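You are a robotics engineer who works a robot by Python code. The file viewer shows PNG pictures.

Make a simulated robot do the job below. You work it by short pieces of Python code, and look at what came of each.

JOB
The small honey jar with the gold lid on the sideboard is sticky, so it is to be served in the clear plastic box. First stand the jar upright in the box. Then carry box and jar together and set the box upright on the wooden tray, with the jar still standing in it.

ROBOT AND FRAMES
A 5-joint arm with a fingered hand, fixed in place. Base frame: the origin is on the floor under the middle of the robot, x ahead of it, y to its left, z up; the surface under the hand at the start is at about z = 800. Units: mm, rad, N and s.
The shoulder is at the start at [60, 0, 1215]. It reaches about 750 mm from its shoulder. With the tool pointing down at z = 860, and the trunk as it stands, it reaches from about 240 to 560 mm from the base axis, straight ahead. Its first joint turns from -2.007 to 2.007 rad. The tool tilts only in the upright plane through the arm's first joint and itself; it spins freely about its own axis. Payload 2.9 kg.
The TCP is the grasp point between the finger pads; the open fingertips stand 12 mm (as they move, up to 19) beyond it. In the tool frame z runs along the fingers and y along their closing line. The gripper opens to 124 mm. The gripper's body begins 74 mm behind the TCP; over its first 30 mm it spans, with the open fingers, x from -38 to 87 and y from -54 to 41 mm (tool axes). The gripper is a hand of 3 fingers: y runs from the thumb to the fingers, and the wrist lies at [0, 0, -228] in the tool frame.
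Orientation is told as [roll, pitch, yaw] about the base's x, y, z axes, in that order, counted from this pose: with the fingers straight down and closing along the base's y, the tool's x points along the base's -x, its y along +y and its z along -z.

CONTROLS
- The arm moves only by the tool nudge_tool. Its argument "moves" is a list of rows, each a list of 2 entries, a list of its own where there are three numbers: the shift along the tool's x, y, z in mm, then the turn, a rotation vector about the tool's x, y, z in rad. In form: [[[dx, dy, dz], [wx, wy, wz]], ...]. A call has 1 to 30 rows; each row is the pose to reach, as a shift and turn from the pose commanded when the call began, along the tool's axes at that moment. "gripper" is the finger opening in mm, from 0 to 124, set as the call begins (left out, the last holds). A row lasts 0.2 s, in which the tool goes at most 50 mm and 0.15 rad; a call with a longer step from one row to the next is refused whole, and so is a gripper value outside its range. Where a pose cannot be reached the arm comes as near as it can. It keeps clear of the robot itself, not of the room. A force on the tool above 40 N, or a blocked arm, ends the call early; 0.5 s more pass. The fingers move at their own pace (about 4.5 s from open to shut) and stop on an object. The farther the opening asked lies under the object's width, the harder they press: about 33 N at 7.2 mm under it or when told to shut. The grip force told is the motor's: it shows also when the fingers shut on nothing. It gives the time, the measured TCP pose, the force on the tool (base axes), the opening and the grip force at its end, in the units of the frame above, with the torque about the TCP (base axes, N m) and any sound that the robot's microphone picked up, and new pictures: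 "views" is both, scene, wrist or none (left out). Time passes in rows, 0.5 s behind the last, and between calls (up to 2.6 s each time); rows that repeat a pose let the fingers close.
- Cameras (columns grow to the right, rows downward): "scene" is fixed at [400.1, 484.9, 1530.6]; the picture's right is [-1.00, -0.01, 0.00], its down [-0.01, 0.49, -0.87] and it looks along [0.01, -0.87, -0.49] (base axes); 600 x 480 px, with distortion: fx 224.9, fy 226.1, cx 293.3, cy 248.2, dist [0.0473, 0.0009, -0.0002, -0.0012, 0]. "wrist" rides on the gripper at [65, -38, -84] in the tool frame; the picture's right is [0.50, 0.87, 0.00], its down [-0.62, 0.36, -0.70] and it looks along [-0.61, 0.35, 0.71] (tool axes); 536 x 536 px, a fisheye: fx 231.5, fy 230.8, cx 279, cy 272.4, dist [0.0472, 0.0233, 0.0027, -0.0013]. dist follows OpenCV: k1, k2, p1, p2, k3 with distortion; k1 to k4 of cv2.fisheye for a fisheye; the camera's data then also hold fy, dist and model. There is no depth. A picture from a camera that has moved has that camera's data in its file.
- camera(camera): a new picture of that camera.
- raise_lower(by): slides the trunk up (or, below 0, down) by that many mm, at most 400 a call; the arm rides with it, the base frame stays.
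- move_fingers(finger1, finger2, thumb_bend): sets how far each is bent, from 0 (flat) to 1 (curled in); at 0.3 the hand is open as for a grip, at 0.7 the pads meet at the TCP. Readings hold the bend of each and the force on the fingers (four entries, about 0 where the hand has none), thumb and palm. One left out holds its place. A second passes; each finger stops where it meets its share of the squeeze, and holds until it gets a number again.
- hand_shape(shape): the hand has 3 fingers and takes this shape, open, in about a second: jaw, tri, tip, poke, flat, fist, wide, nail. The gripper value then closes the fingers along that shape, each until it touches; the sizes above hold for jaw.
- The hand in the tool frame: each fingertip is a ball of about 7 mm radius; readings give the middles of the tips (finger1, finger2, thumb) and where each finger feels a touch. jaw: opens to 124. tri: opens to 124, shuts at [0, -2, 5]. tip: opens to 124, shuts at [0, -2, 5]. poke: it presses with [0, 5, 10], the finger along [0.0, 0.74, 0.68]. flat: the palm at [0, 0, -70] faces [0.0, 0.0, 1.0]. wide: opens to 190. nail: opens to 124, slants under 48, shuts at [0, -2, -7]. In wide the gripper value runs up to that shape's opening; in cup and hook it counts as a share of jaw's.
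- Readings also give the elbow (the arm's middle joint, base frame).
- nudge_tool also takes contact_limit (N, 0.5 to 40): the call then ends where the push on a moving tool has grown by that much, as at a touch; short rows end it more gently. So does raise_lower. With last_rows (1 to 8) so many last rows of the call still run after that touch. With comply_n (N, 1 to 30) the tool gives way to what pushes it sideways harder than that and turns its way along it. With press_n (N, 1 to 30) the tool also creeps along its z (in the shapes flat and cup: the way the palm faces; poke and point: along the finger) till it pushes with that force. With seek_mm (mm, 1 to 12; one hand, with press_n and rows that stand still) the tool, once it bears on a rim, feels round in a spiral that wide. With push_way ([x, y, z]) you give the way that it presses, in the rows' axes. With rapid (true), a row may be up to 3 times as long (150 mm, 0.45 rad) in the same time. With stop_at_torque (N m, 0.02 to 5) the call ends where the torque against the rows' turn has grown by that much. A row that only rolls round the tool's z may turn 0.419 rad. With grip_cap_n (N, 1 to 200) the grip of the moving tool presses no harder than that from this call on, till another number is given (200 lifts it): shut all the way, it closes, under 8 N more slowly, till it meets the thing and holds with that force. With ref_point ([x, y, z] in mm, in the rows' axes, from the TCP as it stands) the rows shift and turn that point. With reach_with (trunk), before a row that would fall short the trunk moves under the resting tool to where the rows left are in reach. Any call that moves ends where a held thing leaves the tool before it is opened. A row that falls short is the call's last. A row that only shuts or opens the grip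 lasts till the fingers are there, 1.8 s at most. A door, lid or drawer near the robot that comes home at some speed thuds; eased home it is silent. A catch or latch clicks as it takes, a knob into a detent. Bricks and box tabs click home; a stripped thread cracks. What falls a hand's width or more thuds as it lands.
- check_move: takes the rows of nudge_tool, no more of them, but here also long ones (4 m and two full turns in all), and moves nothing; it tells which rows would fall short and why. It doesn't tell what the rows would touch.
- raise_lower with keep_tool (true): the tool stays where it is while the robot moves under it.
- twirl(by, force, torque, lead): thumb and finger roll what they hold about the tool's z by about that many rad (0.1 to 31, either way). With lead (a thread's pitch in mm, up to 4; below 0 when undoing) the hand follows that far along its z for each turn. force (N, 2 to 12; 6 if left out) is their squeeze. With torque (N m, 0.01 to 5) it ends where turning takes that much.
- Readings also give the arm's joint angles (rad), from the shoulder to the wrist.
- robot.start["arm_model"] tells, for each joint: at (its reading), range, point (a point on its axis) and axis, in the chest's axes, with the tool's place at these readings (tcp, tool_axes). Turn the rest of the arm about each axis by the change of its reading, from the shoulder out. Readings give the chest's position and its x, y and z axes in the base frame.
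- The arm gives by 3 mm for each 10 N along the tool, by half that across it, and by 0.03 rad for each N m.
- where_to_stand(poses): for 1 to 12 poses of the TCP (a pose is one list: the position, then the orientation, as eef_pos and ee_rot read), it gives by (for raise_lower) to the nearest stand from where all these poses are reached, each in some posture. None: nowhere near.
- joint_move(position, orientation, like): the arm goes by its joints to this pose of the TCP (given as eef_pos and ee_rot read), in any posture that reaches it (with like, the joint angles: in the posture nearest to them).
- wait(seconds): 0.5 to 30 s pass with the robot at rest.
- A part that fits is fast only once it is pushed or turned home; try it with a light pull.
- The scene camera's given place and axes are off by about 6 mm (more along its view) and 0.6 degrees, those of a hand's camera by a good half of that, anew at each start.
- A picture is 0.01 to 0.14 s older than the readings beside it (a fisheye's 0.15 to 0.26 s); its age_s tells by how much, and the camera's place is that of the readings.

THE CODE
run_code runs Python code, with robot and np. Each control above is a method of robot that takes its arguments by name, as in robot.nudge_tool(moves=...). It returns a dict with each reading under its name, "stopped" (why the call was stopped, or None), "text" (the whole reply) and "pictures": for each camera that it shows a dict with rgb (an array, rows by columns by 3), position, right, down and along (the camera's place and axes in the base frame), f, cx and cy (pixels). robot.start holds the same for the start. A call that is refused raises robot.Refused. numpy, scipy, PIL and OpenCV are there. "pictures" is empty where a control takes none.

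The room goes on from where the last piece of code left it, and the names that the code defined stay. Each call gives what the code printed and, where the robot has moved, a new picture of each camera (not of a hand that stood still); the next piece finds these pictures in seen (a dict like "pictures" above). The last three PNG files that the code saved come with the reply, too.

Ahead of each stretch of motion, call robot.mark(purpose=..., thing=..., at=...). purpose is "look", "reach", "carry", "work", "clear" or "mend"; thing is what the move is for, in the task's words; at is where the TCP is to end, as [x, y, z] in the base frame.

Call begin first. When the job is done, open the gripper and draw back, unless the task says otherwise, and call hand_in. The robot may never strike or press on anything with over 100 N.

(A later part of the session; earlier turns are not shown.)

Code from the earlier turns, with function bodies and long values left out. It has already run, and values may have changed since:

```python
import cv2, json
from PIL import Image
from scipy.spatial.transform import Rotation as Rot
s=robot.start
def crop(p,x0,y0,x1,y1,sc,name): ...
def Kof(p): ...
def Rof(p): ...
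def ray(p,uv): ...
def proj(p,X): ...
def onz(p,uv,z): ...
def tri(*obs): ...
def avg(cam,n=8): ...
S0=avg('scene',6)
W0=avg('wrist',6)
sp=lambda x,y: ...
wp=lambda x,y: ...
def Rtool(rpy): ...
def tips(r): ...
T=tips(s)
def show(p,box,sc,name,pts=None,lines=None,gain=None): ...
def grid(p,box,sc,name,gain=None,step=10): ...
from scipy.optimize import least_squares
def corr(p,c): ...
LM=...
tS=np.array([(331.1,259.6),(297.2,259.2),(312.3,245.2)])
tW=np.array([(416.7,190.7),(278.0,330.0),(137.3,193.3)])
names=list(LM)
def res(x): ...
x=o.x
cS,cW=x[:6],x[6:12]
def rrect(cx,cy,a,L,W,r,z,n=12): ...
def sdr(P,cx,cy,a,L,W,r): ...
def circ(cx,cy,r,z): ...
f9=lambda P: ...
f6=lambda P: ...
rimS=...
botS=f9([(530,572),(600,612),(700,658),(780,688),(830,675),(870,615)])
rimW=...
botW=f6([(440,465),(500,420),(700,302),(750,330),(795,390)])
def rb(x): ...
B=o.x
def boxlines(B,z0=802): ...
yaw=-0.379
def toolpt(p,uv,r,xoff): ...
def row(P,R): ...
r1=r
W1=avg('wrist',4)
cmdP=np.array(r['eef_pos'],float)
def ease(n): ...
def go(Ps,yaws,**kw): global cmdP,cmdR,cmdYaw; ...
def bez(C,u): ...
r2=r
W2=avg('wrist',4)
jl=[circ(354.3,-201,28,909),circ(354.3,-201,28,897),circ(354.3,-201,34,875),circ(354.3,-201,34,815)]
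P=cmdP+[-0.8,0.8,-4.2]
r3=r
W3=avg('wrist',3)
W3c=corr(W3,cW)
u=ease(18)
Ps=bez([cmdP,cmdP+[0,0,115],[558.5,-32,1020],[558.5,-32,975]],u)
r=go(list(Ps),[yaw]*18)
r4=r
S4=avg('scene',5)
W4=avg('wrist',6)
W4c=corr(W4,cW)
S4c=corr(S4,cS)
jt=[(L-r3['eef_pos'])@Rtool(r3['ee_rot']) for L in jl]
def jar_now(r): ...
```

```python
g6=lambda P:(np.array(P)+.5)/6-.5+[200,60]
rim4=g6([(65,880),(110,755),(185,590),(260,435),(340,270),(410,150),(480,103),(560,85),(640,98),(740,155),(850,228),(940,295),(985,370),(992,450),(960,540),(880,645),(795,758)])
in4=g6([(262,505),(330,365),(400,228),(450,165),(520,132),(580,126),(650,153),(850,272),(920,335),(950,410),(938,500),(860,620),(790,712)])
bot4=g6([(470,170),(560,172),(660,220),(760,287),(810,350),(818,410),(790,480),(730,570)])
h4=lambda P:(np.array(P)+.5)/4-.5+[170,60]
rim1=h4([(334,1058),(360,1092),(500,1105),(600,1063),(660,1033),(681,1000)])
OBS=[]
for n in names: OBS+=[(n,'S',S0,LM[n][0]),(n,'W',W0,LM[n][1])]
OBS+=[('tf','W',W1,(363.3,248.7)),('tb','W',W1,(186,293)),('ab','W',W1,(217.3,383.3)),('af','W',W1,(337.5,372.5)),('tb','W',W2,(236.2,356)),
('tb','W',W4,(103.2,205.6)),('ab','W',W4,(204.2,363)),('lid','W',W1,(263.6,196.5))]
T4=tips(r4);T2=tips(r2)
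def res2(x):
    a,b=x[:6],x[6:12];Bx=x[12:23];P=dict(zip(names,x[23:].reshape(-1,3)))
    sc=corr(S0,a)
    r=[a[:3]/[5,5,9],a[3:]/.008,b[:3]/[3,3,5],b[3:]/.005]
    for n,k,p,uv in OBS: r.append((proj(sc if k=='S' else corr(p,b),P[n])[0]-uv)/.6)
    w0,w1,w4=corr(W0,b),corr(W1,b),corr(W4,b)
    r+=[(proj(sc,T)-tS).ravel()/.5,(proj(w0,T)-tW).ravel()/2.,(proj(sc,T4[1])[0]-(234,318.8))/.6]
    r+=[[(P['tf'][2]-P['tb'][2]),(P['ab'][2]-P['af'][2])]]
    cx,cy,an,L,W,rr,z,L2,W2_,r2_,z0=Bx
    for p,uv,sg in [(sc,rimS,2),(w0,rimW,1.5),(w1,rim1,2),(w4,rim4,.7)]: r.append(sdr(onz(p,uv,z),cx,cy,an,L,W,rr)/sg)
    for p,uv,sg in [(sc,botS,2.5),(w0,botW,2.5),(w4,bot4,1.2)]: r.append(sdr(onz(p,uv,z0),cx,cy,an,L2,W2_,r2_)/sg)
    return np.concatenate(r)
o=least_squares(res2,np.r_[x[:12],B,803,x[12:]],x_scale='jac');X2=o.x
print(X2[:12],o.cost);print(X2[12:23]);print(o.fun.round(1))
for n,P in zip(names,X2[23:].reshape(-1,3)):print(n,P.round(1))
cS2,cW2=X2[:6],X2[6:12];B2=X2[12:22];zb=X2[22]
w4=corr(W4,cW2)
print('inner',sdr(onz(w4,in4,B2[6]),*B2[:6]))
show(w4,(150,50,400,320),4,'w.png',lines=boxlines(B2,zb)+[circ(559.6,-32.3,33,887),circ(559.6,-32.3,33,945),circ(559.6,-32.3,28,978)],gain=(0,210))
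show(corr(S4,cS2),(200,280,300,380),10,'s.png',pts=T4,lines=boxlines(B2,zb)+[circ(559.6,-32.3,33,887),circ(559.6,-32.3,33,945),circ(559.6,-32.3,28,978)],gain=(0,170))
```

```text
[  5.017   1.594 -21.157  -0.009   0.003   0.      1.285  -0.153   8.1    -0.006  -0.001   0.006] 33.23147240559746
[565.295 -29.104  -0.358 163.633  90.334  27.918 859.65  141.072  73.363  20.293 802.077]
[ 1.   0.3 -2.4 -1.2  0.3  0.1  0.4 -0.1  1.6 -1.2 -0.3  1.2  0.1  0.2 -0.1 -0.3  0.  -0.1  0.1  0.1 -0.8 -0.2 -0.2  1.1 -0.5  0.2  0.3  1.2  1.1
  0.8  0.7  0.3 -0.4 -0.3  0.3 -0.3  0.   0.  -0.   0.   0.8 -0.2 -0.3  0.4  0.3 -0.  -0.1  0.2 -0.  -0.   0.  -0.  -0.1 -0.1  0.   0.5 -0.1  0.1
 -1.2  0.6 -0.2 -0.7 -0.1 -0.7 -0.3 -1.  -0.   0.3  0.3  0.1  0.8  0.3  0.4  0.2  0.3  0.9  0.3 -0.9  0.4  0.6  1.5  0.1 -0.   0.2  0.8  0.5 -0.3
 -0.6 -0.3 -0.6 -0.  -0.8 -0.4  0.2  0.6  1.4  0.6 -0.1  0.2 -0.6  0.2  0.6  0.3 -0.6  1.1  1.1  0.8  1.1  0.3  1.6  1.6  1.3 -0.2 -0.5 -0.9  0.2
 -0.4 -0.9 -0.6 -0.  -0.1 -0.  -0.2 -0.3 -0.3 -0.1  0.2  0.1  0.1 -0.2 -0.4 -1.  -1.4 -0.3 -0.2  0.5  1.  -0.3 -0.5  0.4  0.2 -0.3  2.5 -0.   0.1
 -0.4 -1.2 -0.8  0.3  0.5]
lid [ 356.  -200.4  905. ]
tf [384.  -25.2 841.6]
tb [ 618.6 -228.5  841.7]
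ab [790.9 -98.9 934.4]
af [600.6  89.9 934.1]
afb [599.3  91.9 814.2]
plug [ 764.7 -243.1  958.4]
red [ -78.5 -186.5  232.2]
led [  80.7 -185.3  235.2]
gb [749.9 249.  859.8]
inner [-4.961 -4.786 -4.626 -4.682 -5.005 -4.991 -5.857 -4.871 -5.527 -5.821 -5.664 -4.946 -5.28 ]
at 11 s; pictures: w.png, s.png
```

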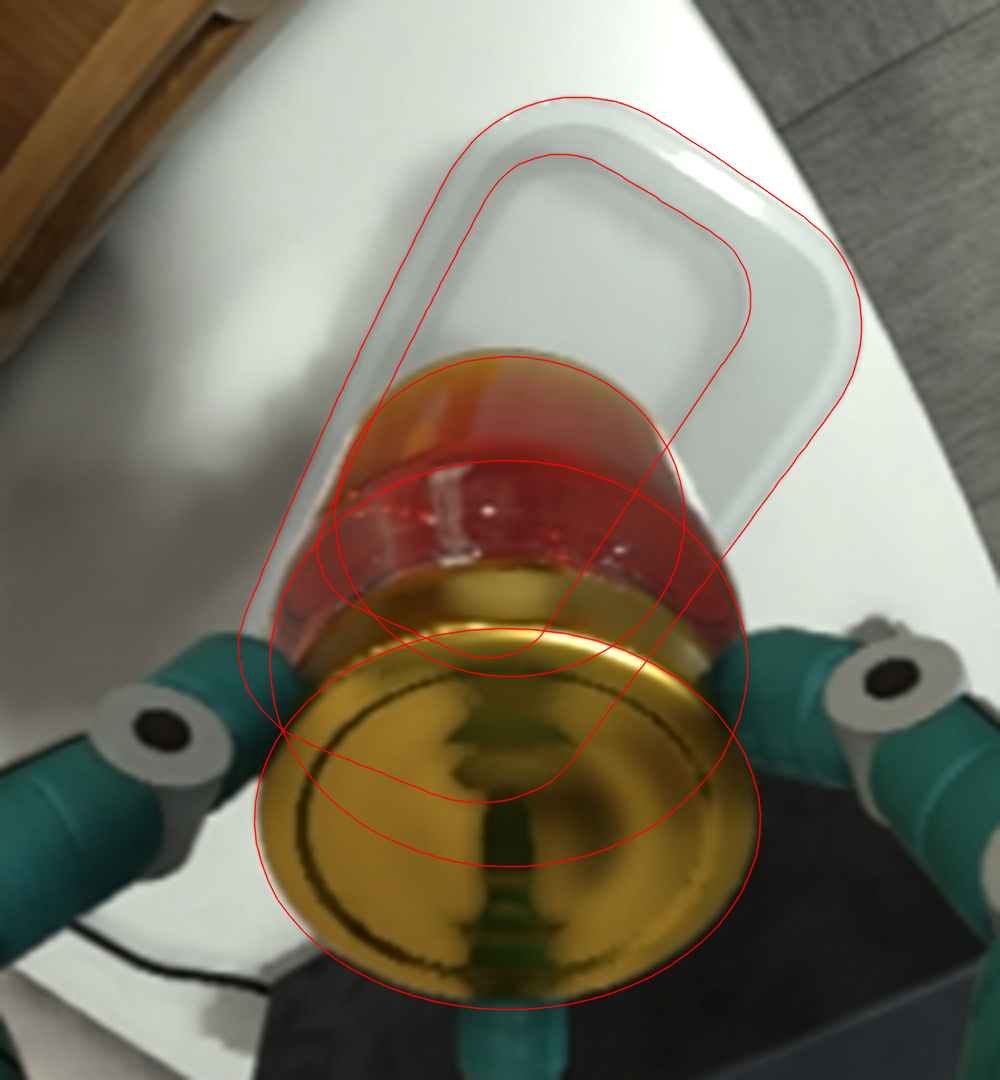

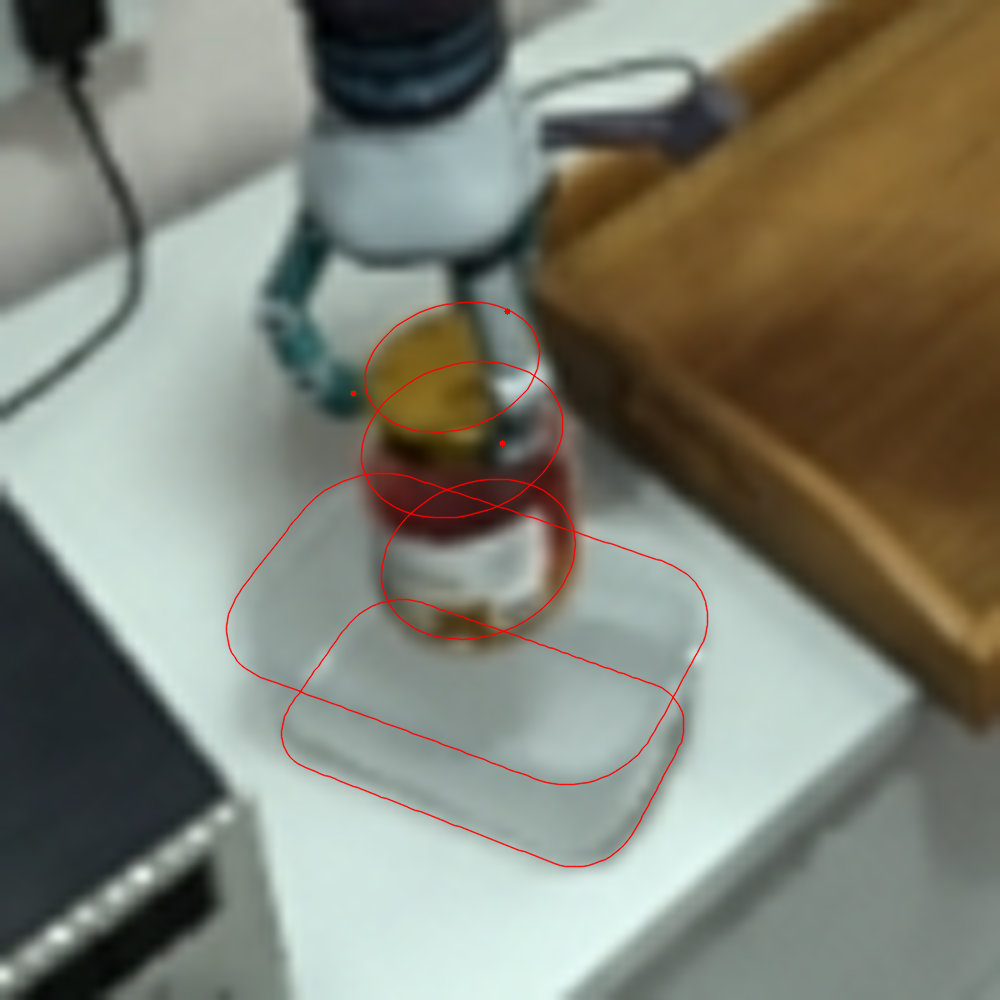

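```python
robot.mark(purpose='carry',thing='honey jar into the clear plastic box',at=[565,-29,900])
yb=-0.362
u=ease(8)
Ps=bez([cmdP,[563.8,-29,972],[563.8,-29,955],[563.8,-29,916]],u)
r=go(list(Ps),yaw+(yb-yaw)*u)
r5=r;S5=avg('scene',4);W5=avg('wrist',6);w5=corr(W5,cW2)
def jarc(r):
    R=Rtool(r['ee_rot']);return [circ(0,-.3,a,z)@R.T+r['eef_pos'] for a,z in [(33.5,90),(33.5,32),(28,-2)]]
show(w5,(150,50,420,320),4,'w.png',lines=boxlines(B2,zb)+jarc(r),gain=(0,210))
grid(W5,(150,50,420,320),4,'w2.png',gain=(30,220))
show(corr(S5,cS2),(200,290,300,390),10,'s.png',gain=(0,170))
```

```text
time: 13.6
eef_pos: [563.2, -30.4, 913.2]
ee_rot: [-0.003, 0.005, -0.368]
wrist_force: [-0.4, 0.9, -5.1]
ft_torque: [0.04, 0.0, -0.02]
grip_width: 53.6
gripper_force: 21.6
shape: jaw
bend: [0.54, 0.54, 0.52]
finger forces: [21.6, 20.1, 0.0, 0.1, 18.0, 0.0]
fingertips: [[27.7, 16.0, 5.4], [-28.4, 16.1, 4.9], [-0.2, -32.8, 3.7]]
touch: [[25.5, 14.1, 3.8], [-25.6, 14.7, 5.0], [-0.1, -30.3, 3.9]]
joint angles: [0.063, 1.161, 0.0, 0.813, 0.0, 1.169, -1.267]
elbow: [341.7, -18.3, 1200.8]
joints allow a turn about the tool's z of: [4.189, -1.745]
trunk travel left (down, up): [-656.0, 334.0]
chest position: [1.8, 0.5, 1114.7]
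chest axes: [[1.0, 0.0, -0.002], [0.0, 1.0, -0.0009], [0.002, 0.0009, 1.0]]
at 14 s; pictures: scene, wrist, w.png, w2.png, s.png
```

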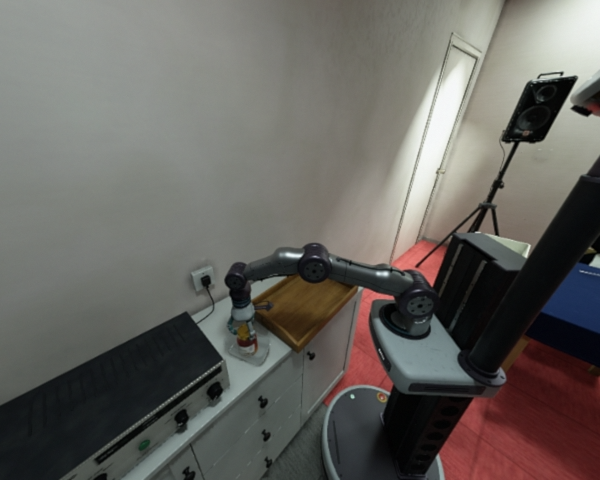

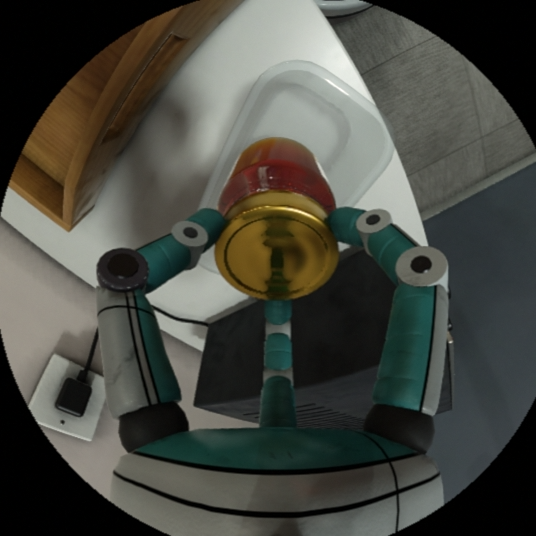

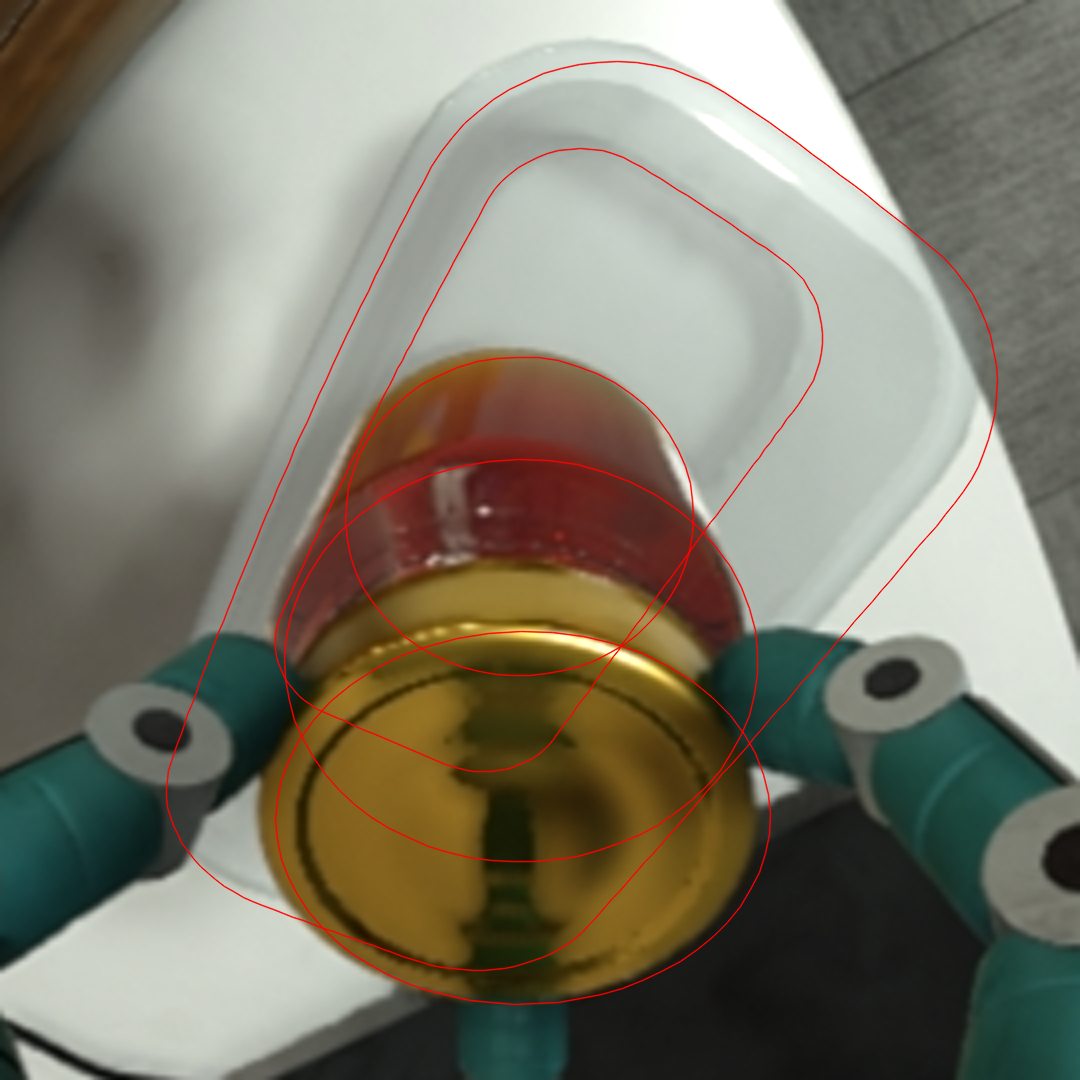

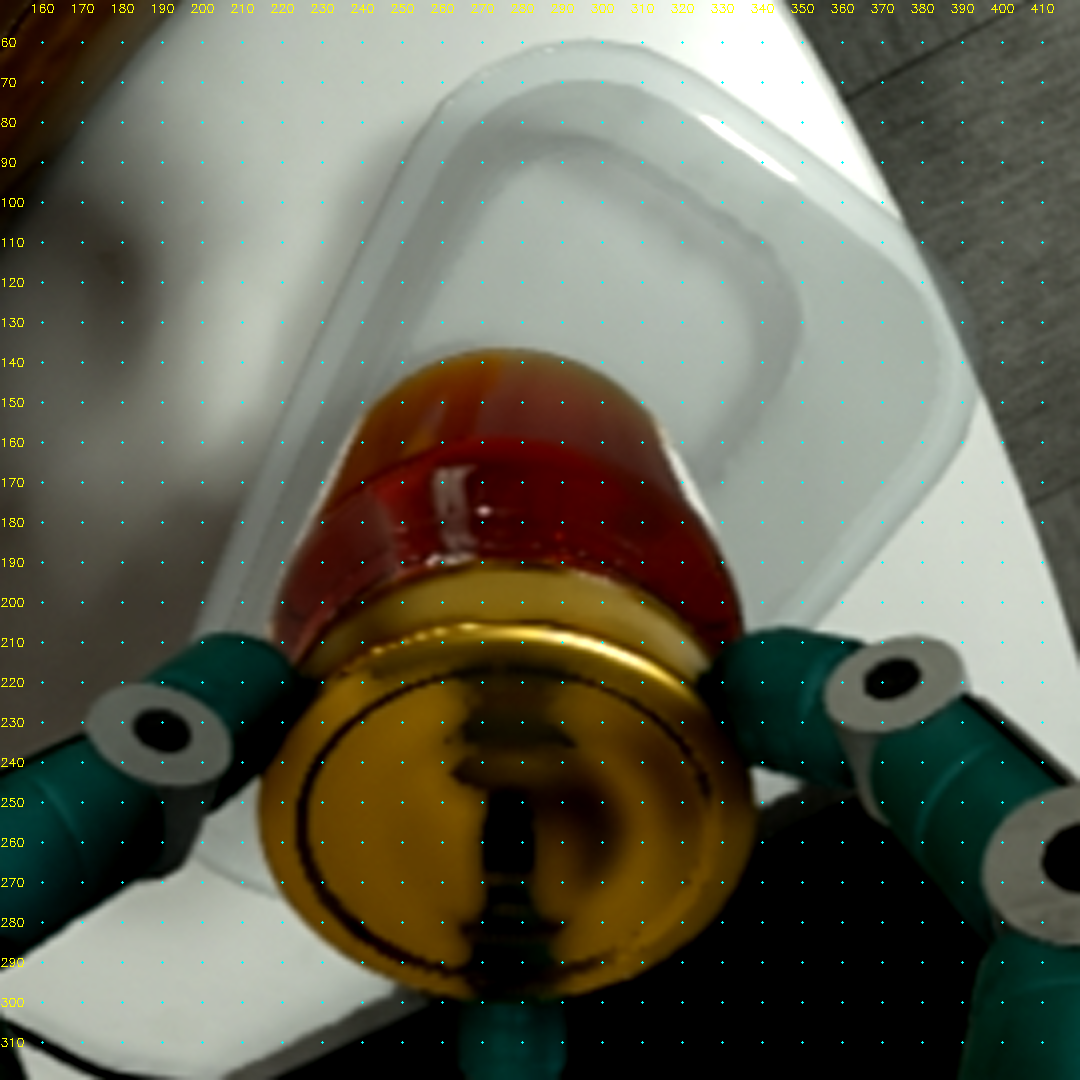

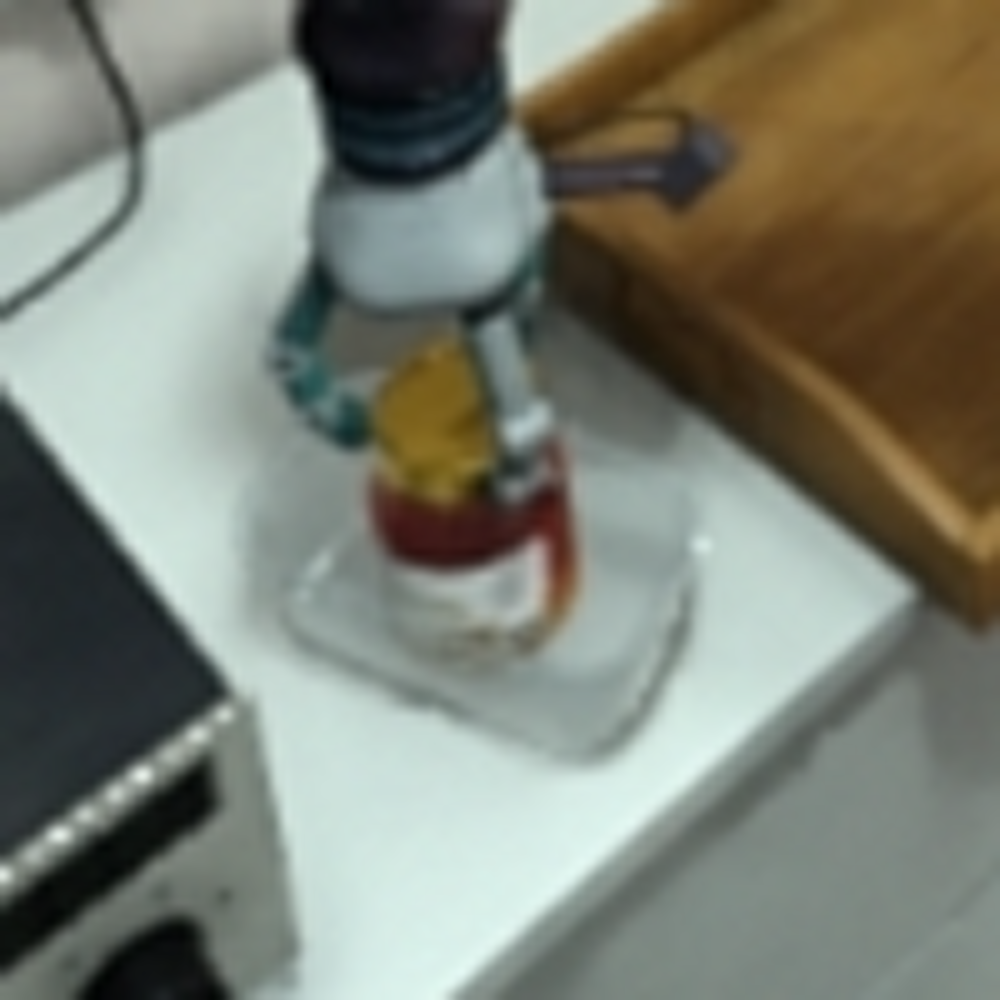

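```python
robot.mark(purpose='carry',thing='honey jar into the clear plastic box',at=[564,-30,900])
Ps=[cmdP+[0,0,-d] for d in (4,8,10.5,12.5,14.5,16.5,18.5,20.5,22.5)]
r=go(Ps,[yb]*len(Ps),contact_limit=4)
r6=r;S6=avg('scene',4);W6=avg('wrist',6)
for rr,w in [(s,W0),(r1,W1),(r2,W2),(r3,W3),(r4,W4),(r5,W5),(r6,W6)]:
    R=Rtool(rr['ee_rot']);print((w['position']-rr['eef_pos'])@R,Rot.from_matrix(R.T@Rof(w)).as_rotvec())
grid(W6,(150,40,420,320),4,'w2.png',gain=(30,220))
show(corr(S6,cS2),(200,290,300,390),10,'s.png',gain=(0,170))
```

```text
time: 14.8
eef_pos: [564.7, -29.9, 909.5]
ee_rot: [-0.003, 0.005, -0.368]
wrist_force: [0.5, 0.2, -2.4]
ft_torque: [0.0, -0.03, 0.01]
grip_width: 54.0
gripper_force: 22.2
shape: jaw
bend: [0.54, 0.54, 0.52]
finger forces: [21.7, 20.6, 0.0, 0.0, 17.1, 0.0]
fingertips: [[27.7, 16.0, 5.4], [-28.4, 16.1, 4.9], [-0.2, -32.8, 3.7]]
touch: [[25.0, 14.1, 4.2], [-25.3, 15.5, 5.9], [0.1, -30.6, 4.3]]
joint angles: [0.061, 1.169, 0.0, 0.815, 0.0, 1.161, -1.265]
elbow: [342.0, -15.2, 1200.0]
joints allow a turn about the tool's z of: [4.189, -1.745]
trunk travel left (down, up): [-656.0, 334.0]
chest position: [1.5, 0.5, 1114.7]
chest axes: [[1.0, 0.0, -0.0017], [0.0, 1.0, -0.0009], [0.0017, 0.0009, 1.0]]
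stopped in row 4: the force on the tool changed by as much as was asked; the commanded pose now lies on the row's line, as far along as the tool got
[ 65.122 -38.915 -85.061] [-0.705 -0.405  0.991]
[ 63.922 -39.012 -83.861] [-0.704 -0.407  0.989]
[ 64.253 -38.171 -86.016] [-0.705 -0.405  0.991]
[ 66.257 -39.072 -85.004] [-0.705 -0.406  0.99 ]
[ 64.645 -37.529 -83.933] [-0.705 -0.407  0.992]
[ 64.974 -39.933 -85.057] [-0.705 -0.407  0.99 ]
[ 66.174 -39.324 -85.153] [-0.706 -0.406  0.99 ]
at 15 s; pictures: scene, wrist, w2.png, s.png
```

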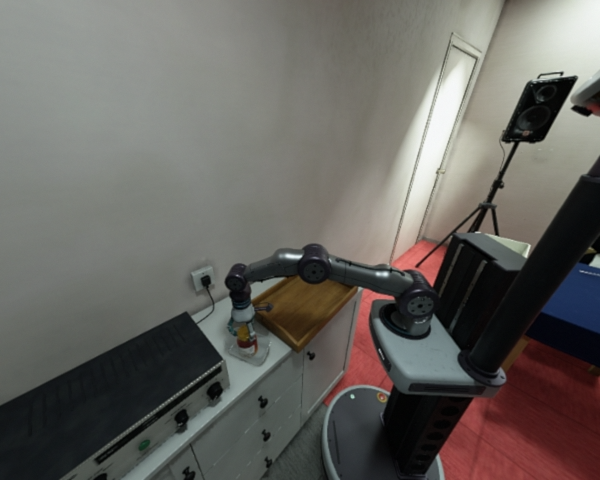

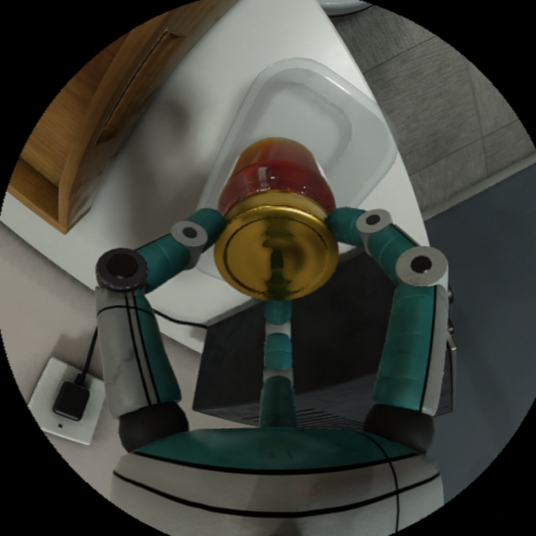

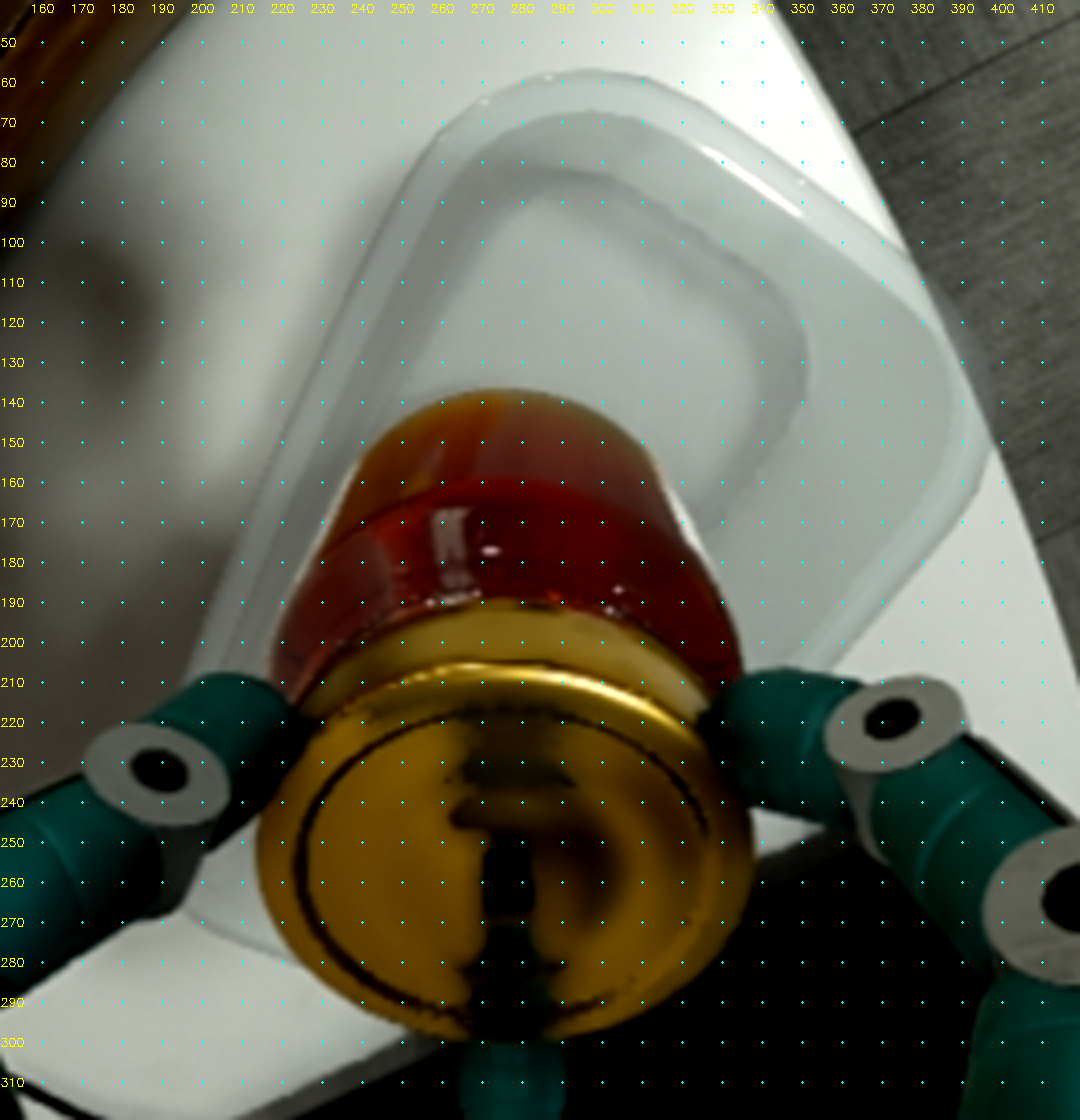

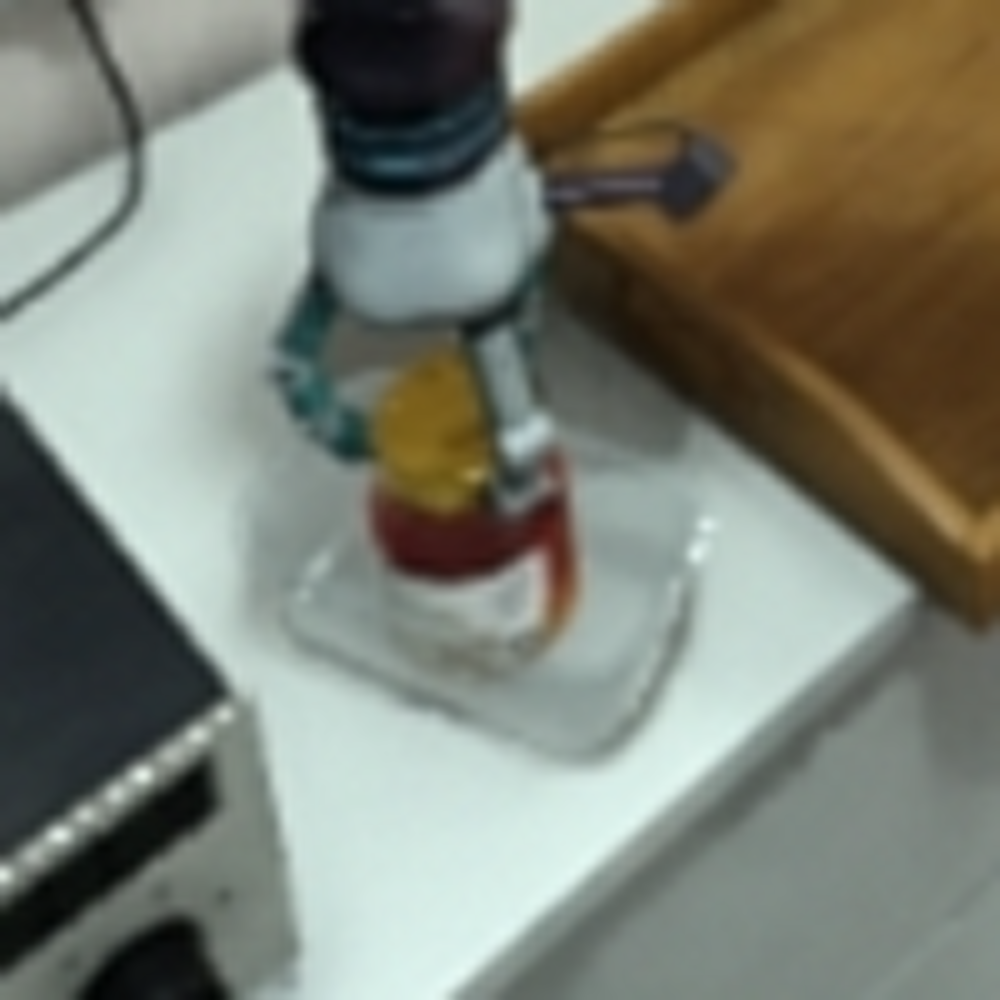

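```python
grid(W6,(0,100,160,280),6,'w.png',gain=(0,170))
grid(W2,(190,270,380,400),6,'w2.png',gain=(0,170))
S6=avg('scene',10)
grid(S6,(215,315,280,375),16,'s.png',gain=(30,160),step=5)
print(robot.camera(camera='scene')['text'])
```

```text
taken
at 15 s; pictures: w.png, w2.png, s.png
```

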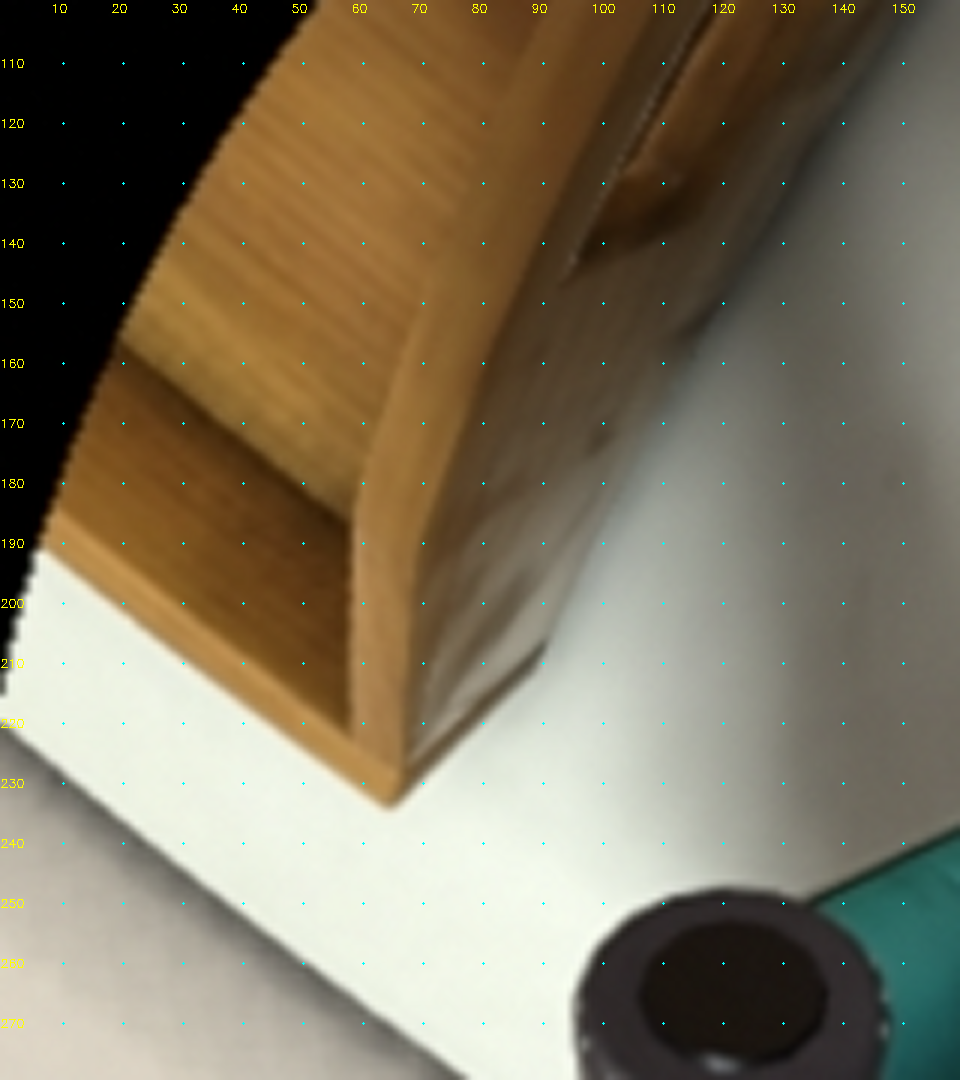

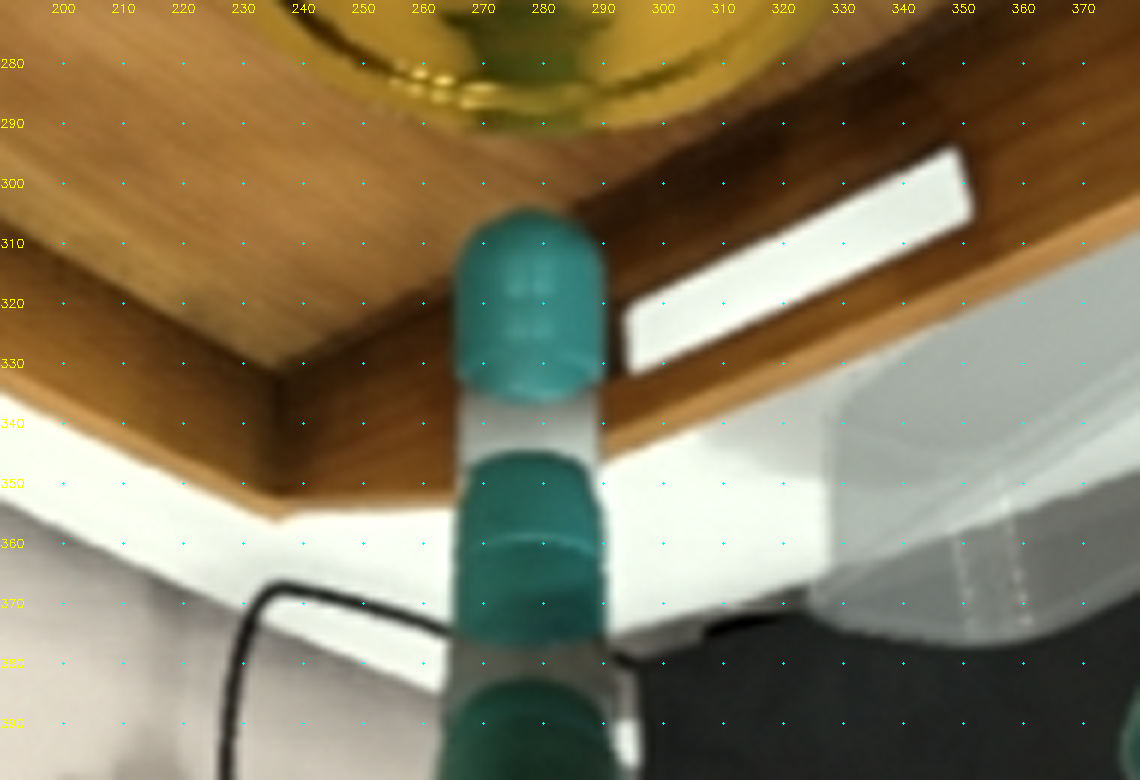

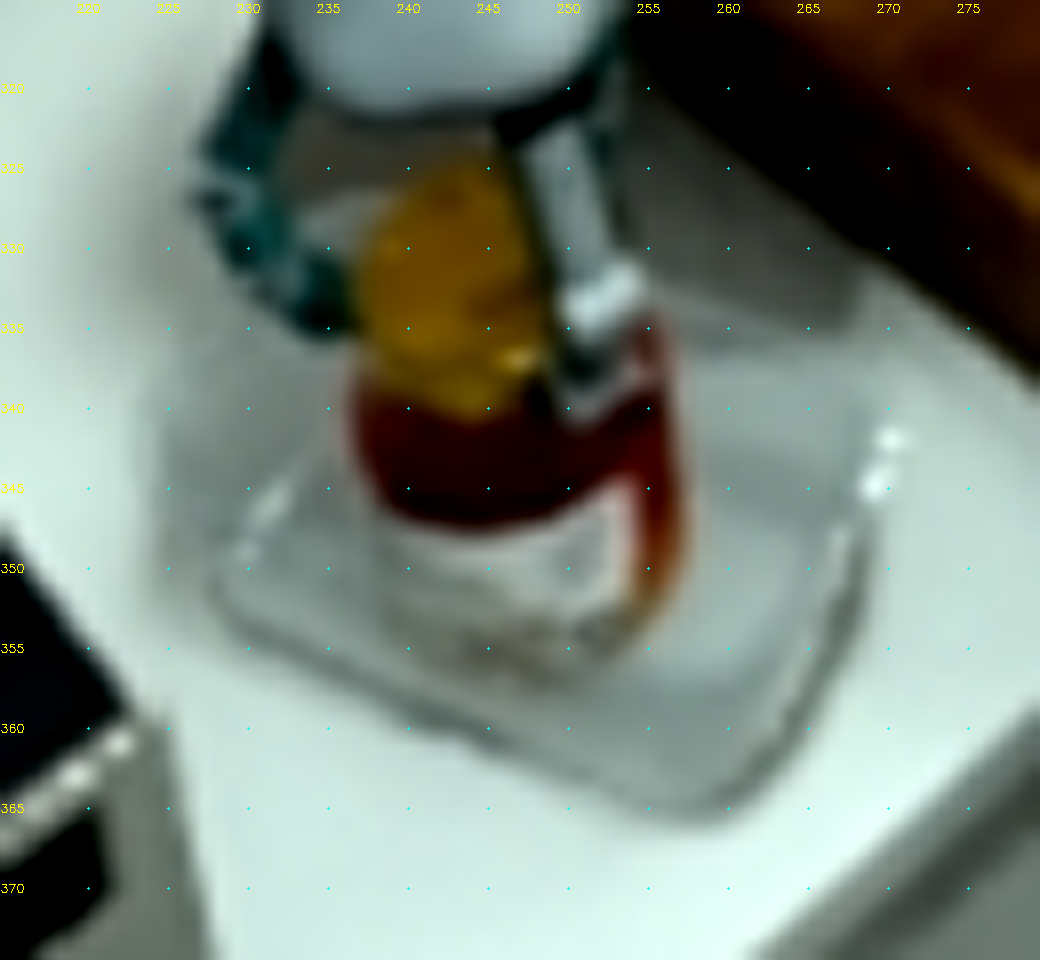

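```python
w0,w1,w2,w6=[corr(w,cW2) for w in (W0,W1,W2,W6)]
tb,e=tri((w0,(198.5,257)),(w1,(186,293)),(w2,(235.5,356.3)),(w4,(103.2,205.6)),(w6,(64.5,234.5)));print(tb,e)
def zat(p,uv,xy):
    d=ray(p,uv);o=p['position'];t=(np.array(xy)-o[:2])@d[:2]/(d[:2]@d[:2]);return o+t*d
print('tray outer bottom',zat(w6,(90.5,208.5),tb[:2]),zat(w4,(123.5,186.5),tb[:2]))
ti=onz(w6,(58,222),tb[2]);print('inner',ti)
print('tray floor',zat(w2,(236,331.5),ti[:2]),zat(w1,(189,273.5),ti[:2]),zat(w0,(202,240.5),ti[:2]))
sc=corr(S6,cS2)
for z in (800,805,810,815,820): print(z,proj(sc,circ(565,-30,31,z))[:,1].max(), proj(sc,circ(559.6,-32,31,z+66.5))[:,1].max(),proj(sc,circ(355.5,-201,31,z-3))[:,1].max())
r=robot.wait(seconds=0.5);print(r['text'])
```

```text
[ 617.4 -228.9  842.6] [array([-0.2,  0.5]), array([-0.2,  0.3]), array([ 0.3, -0.5]), array([-1. , -0.9]), array([1.1, 0.1])]
tray outer bottom [ 616.346 -229.579  796.08 ] [ 618.268 -228.31   792.543]
inner [ 602.873 -231.163  842.6  ]
tray floor [ 602.83  -231.838  808.139] [ 602.87  -235.704  807.89 ] [ 602.879 -234.747  803.956]
800 360.19686489804747 347.0612879289481 322.73459665238465
805 359.28178526211184 346.0738169128699 321.88088091286335
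810 358.36151090788263 345.08047080670576 321.0230001113392
815 357.43599360504595 344.0811920033905 320.16092038429787
820 356.5051844742976 343.075922073824 319.29460746572425
time: 15.3
eef_pos: [564.7, -29.9, 909.5]
ee_rot: [-0.003, 0.005, -0.368]
wrist_force: [0.3, -0.3, -2.6]
mean force: [0.36, 0.05, -2.82]
ft_torque: [-0.01, -0.03, 0.0]
grip_width: 54.0
gripper_force: 22.3
shape: jaw
bend: [0.54, 0.54, 0.52]
finger forces: [21.5, 20.3, 0.1, 0.1, 17.1, 0.0]
fingertips: [[27.7, 16.0, 5.4], [-28.4, 16.1, 4.9], [-0.2, -32.8, 3.7]]
touch: [[24.3, 14.2, 4.3], [-25.0, 15.0, 5.2], [0.2, -31.0, 3.9]]
joint angles: [0.061, 1.169, 0.0, 0.815, 0.0, 1.159, -1.265]
elbow: [342.0, -15.2, 1200.0]
trunk travel left (down, up): [-656.0, 334.0]
chest position: [1.6, 0.5, 1114.7]
chest axes: [[1.0, 0.0, -0.0018], [0.0, 1.0, -0.0009], [0.0018, 0.0009, 1.0]]
at 15 s; pictures: scene, wrist
```

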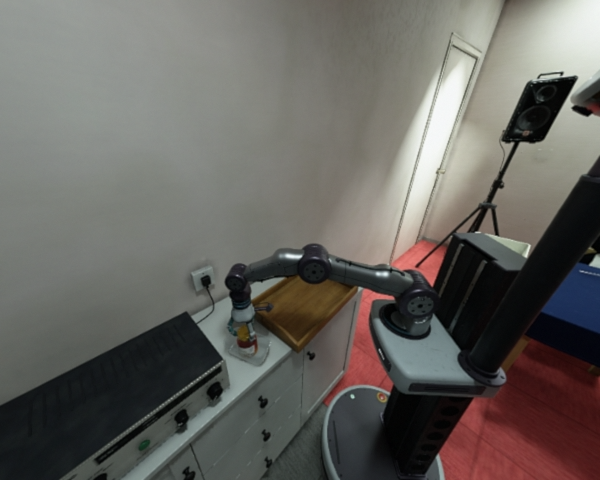

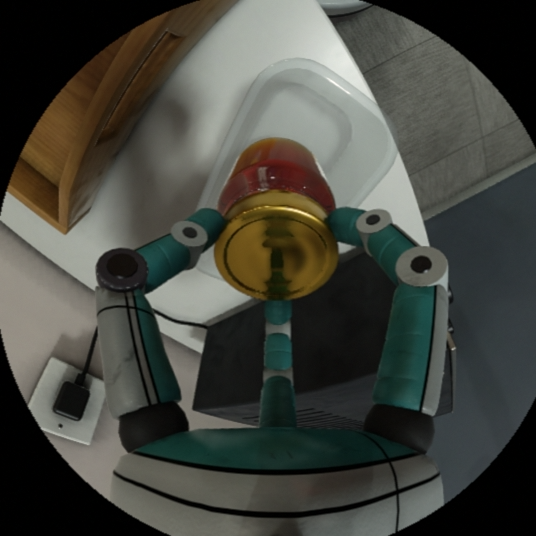

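```python
W6=avg('wrist',14)
offs=[];rots=[]
for rr,w in [(s,W0),(r1,W1),(r2,W2),(r3,W3),(r4,W4),(r5,W5),(r6,W6)]:
    R=Rtool(rr['ee_rot']);offs.append((w['position']-rr['eef_pos'])@R);rots.append(Rot.from_matrix(R.T@Rof(w)).as_rotvec())
camT=np.array([65,-38.4,-84.4]);camR=Rot.from_rotvec(np.mean(rots,0)).as_matrix()
def toolcam(w,c):
    q=dict(w);q['position']=camT.copy();q['right'],q['down'],q['along']=camR.T;return corr(q,c)
def tcp_from(w): 
    R=Rof(w)@camR.T;return w['position']-R@camT
for w in (W2,W3,W4,W5,W6): print(tcp_from(w))
def rect(p,z,name,xr=(-90,100),yr=(-60,60),sc=6,gain=(70,210)):
    xs=np.arange(*xr,1/sc);ys=np.arange(*yr,1/sc)
    Xg,Yg=np.meshgrid(xs,ys)
    uv=proj(p,np.c_[Xg.ravel(),Yg.ravel(),np.full(Xg.size,z)]).reshape(*Xg.shape,2).astype(np.float32)
    im=cv2.remap(p['rgb'].astype(np.float32),uv[...,0],uv[...,1],cv2.INTER_CUBIC)
    im=np.clip((im-gain[0])*255/(gain[1]-gain[0]),0,255).astype(np.uint8).copy()
    for x_ in range(xr[0],xr[1],10):
        cv2.putText(im,str(x_),((x_-xr[0])*sc-10,12),0,.4,(255,255,0),1)
        for y_ in range(yr[0],yr[1],10): cv2.circle(im,((x_-xr[0])*sc,(y_-yr[0])*sc),1,(255,0,0),-1)
    for y_ in range(yr[0],yr[1],10): cv2.putText(im,str(y_),(0,(y_-yr[0])*sc+4),0,.4,(255,255,0),1)
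    Image.fromarray(im).save(name)
t6=toolcam(W6,cW2)
rect(t6,50,'a.png');rect(t6,105,'b.png')
show(t6,(190,110,360,310),6,'c.png',pts=r6['fingertips'],lines=[circ(0,0,a,z) for a,z in [(33.5,92),(33.5,60),(33.5,32),(28,-2),(28,10)]],gain=(0,200))
```

```text
[ 356.249 -201.69   912.682]
[ 354.462 -201.074  906.892]
[560.294 -31.541 974.648]
[562.683 -31.881 913.857]
[563.39  -30.264 910.365]
at 15 s; pictures: a.png, b.png, c.png
```

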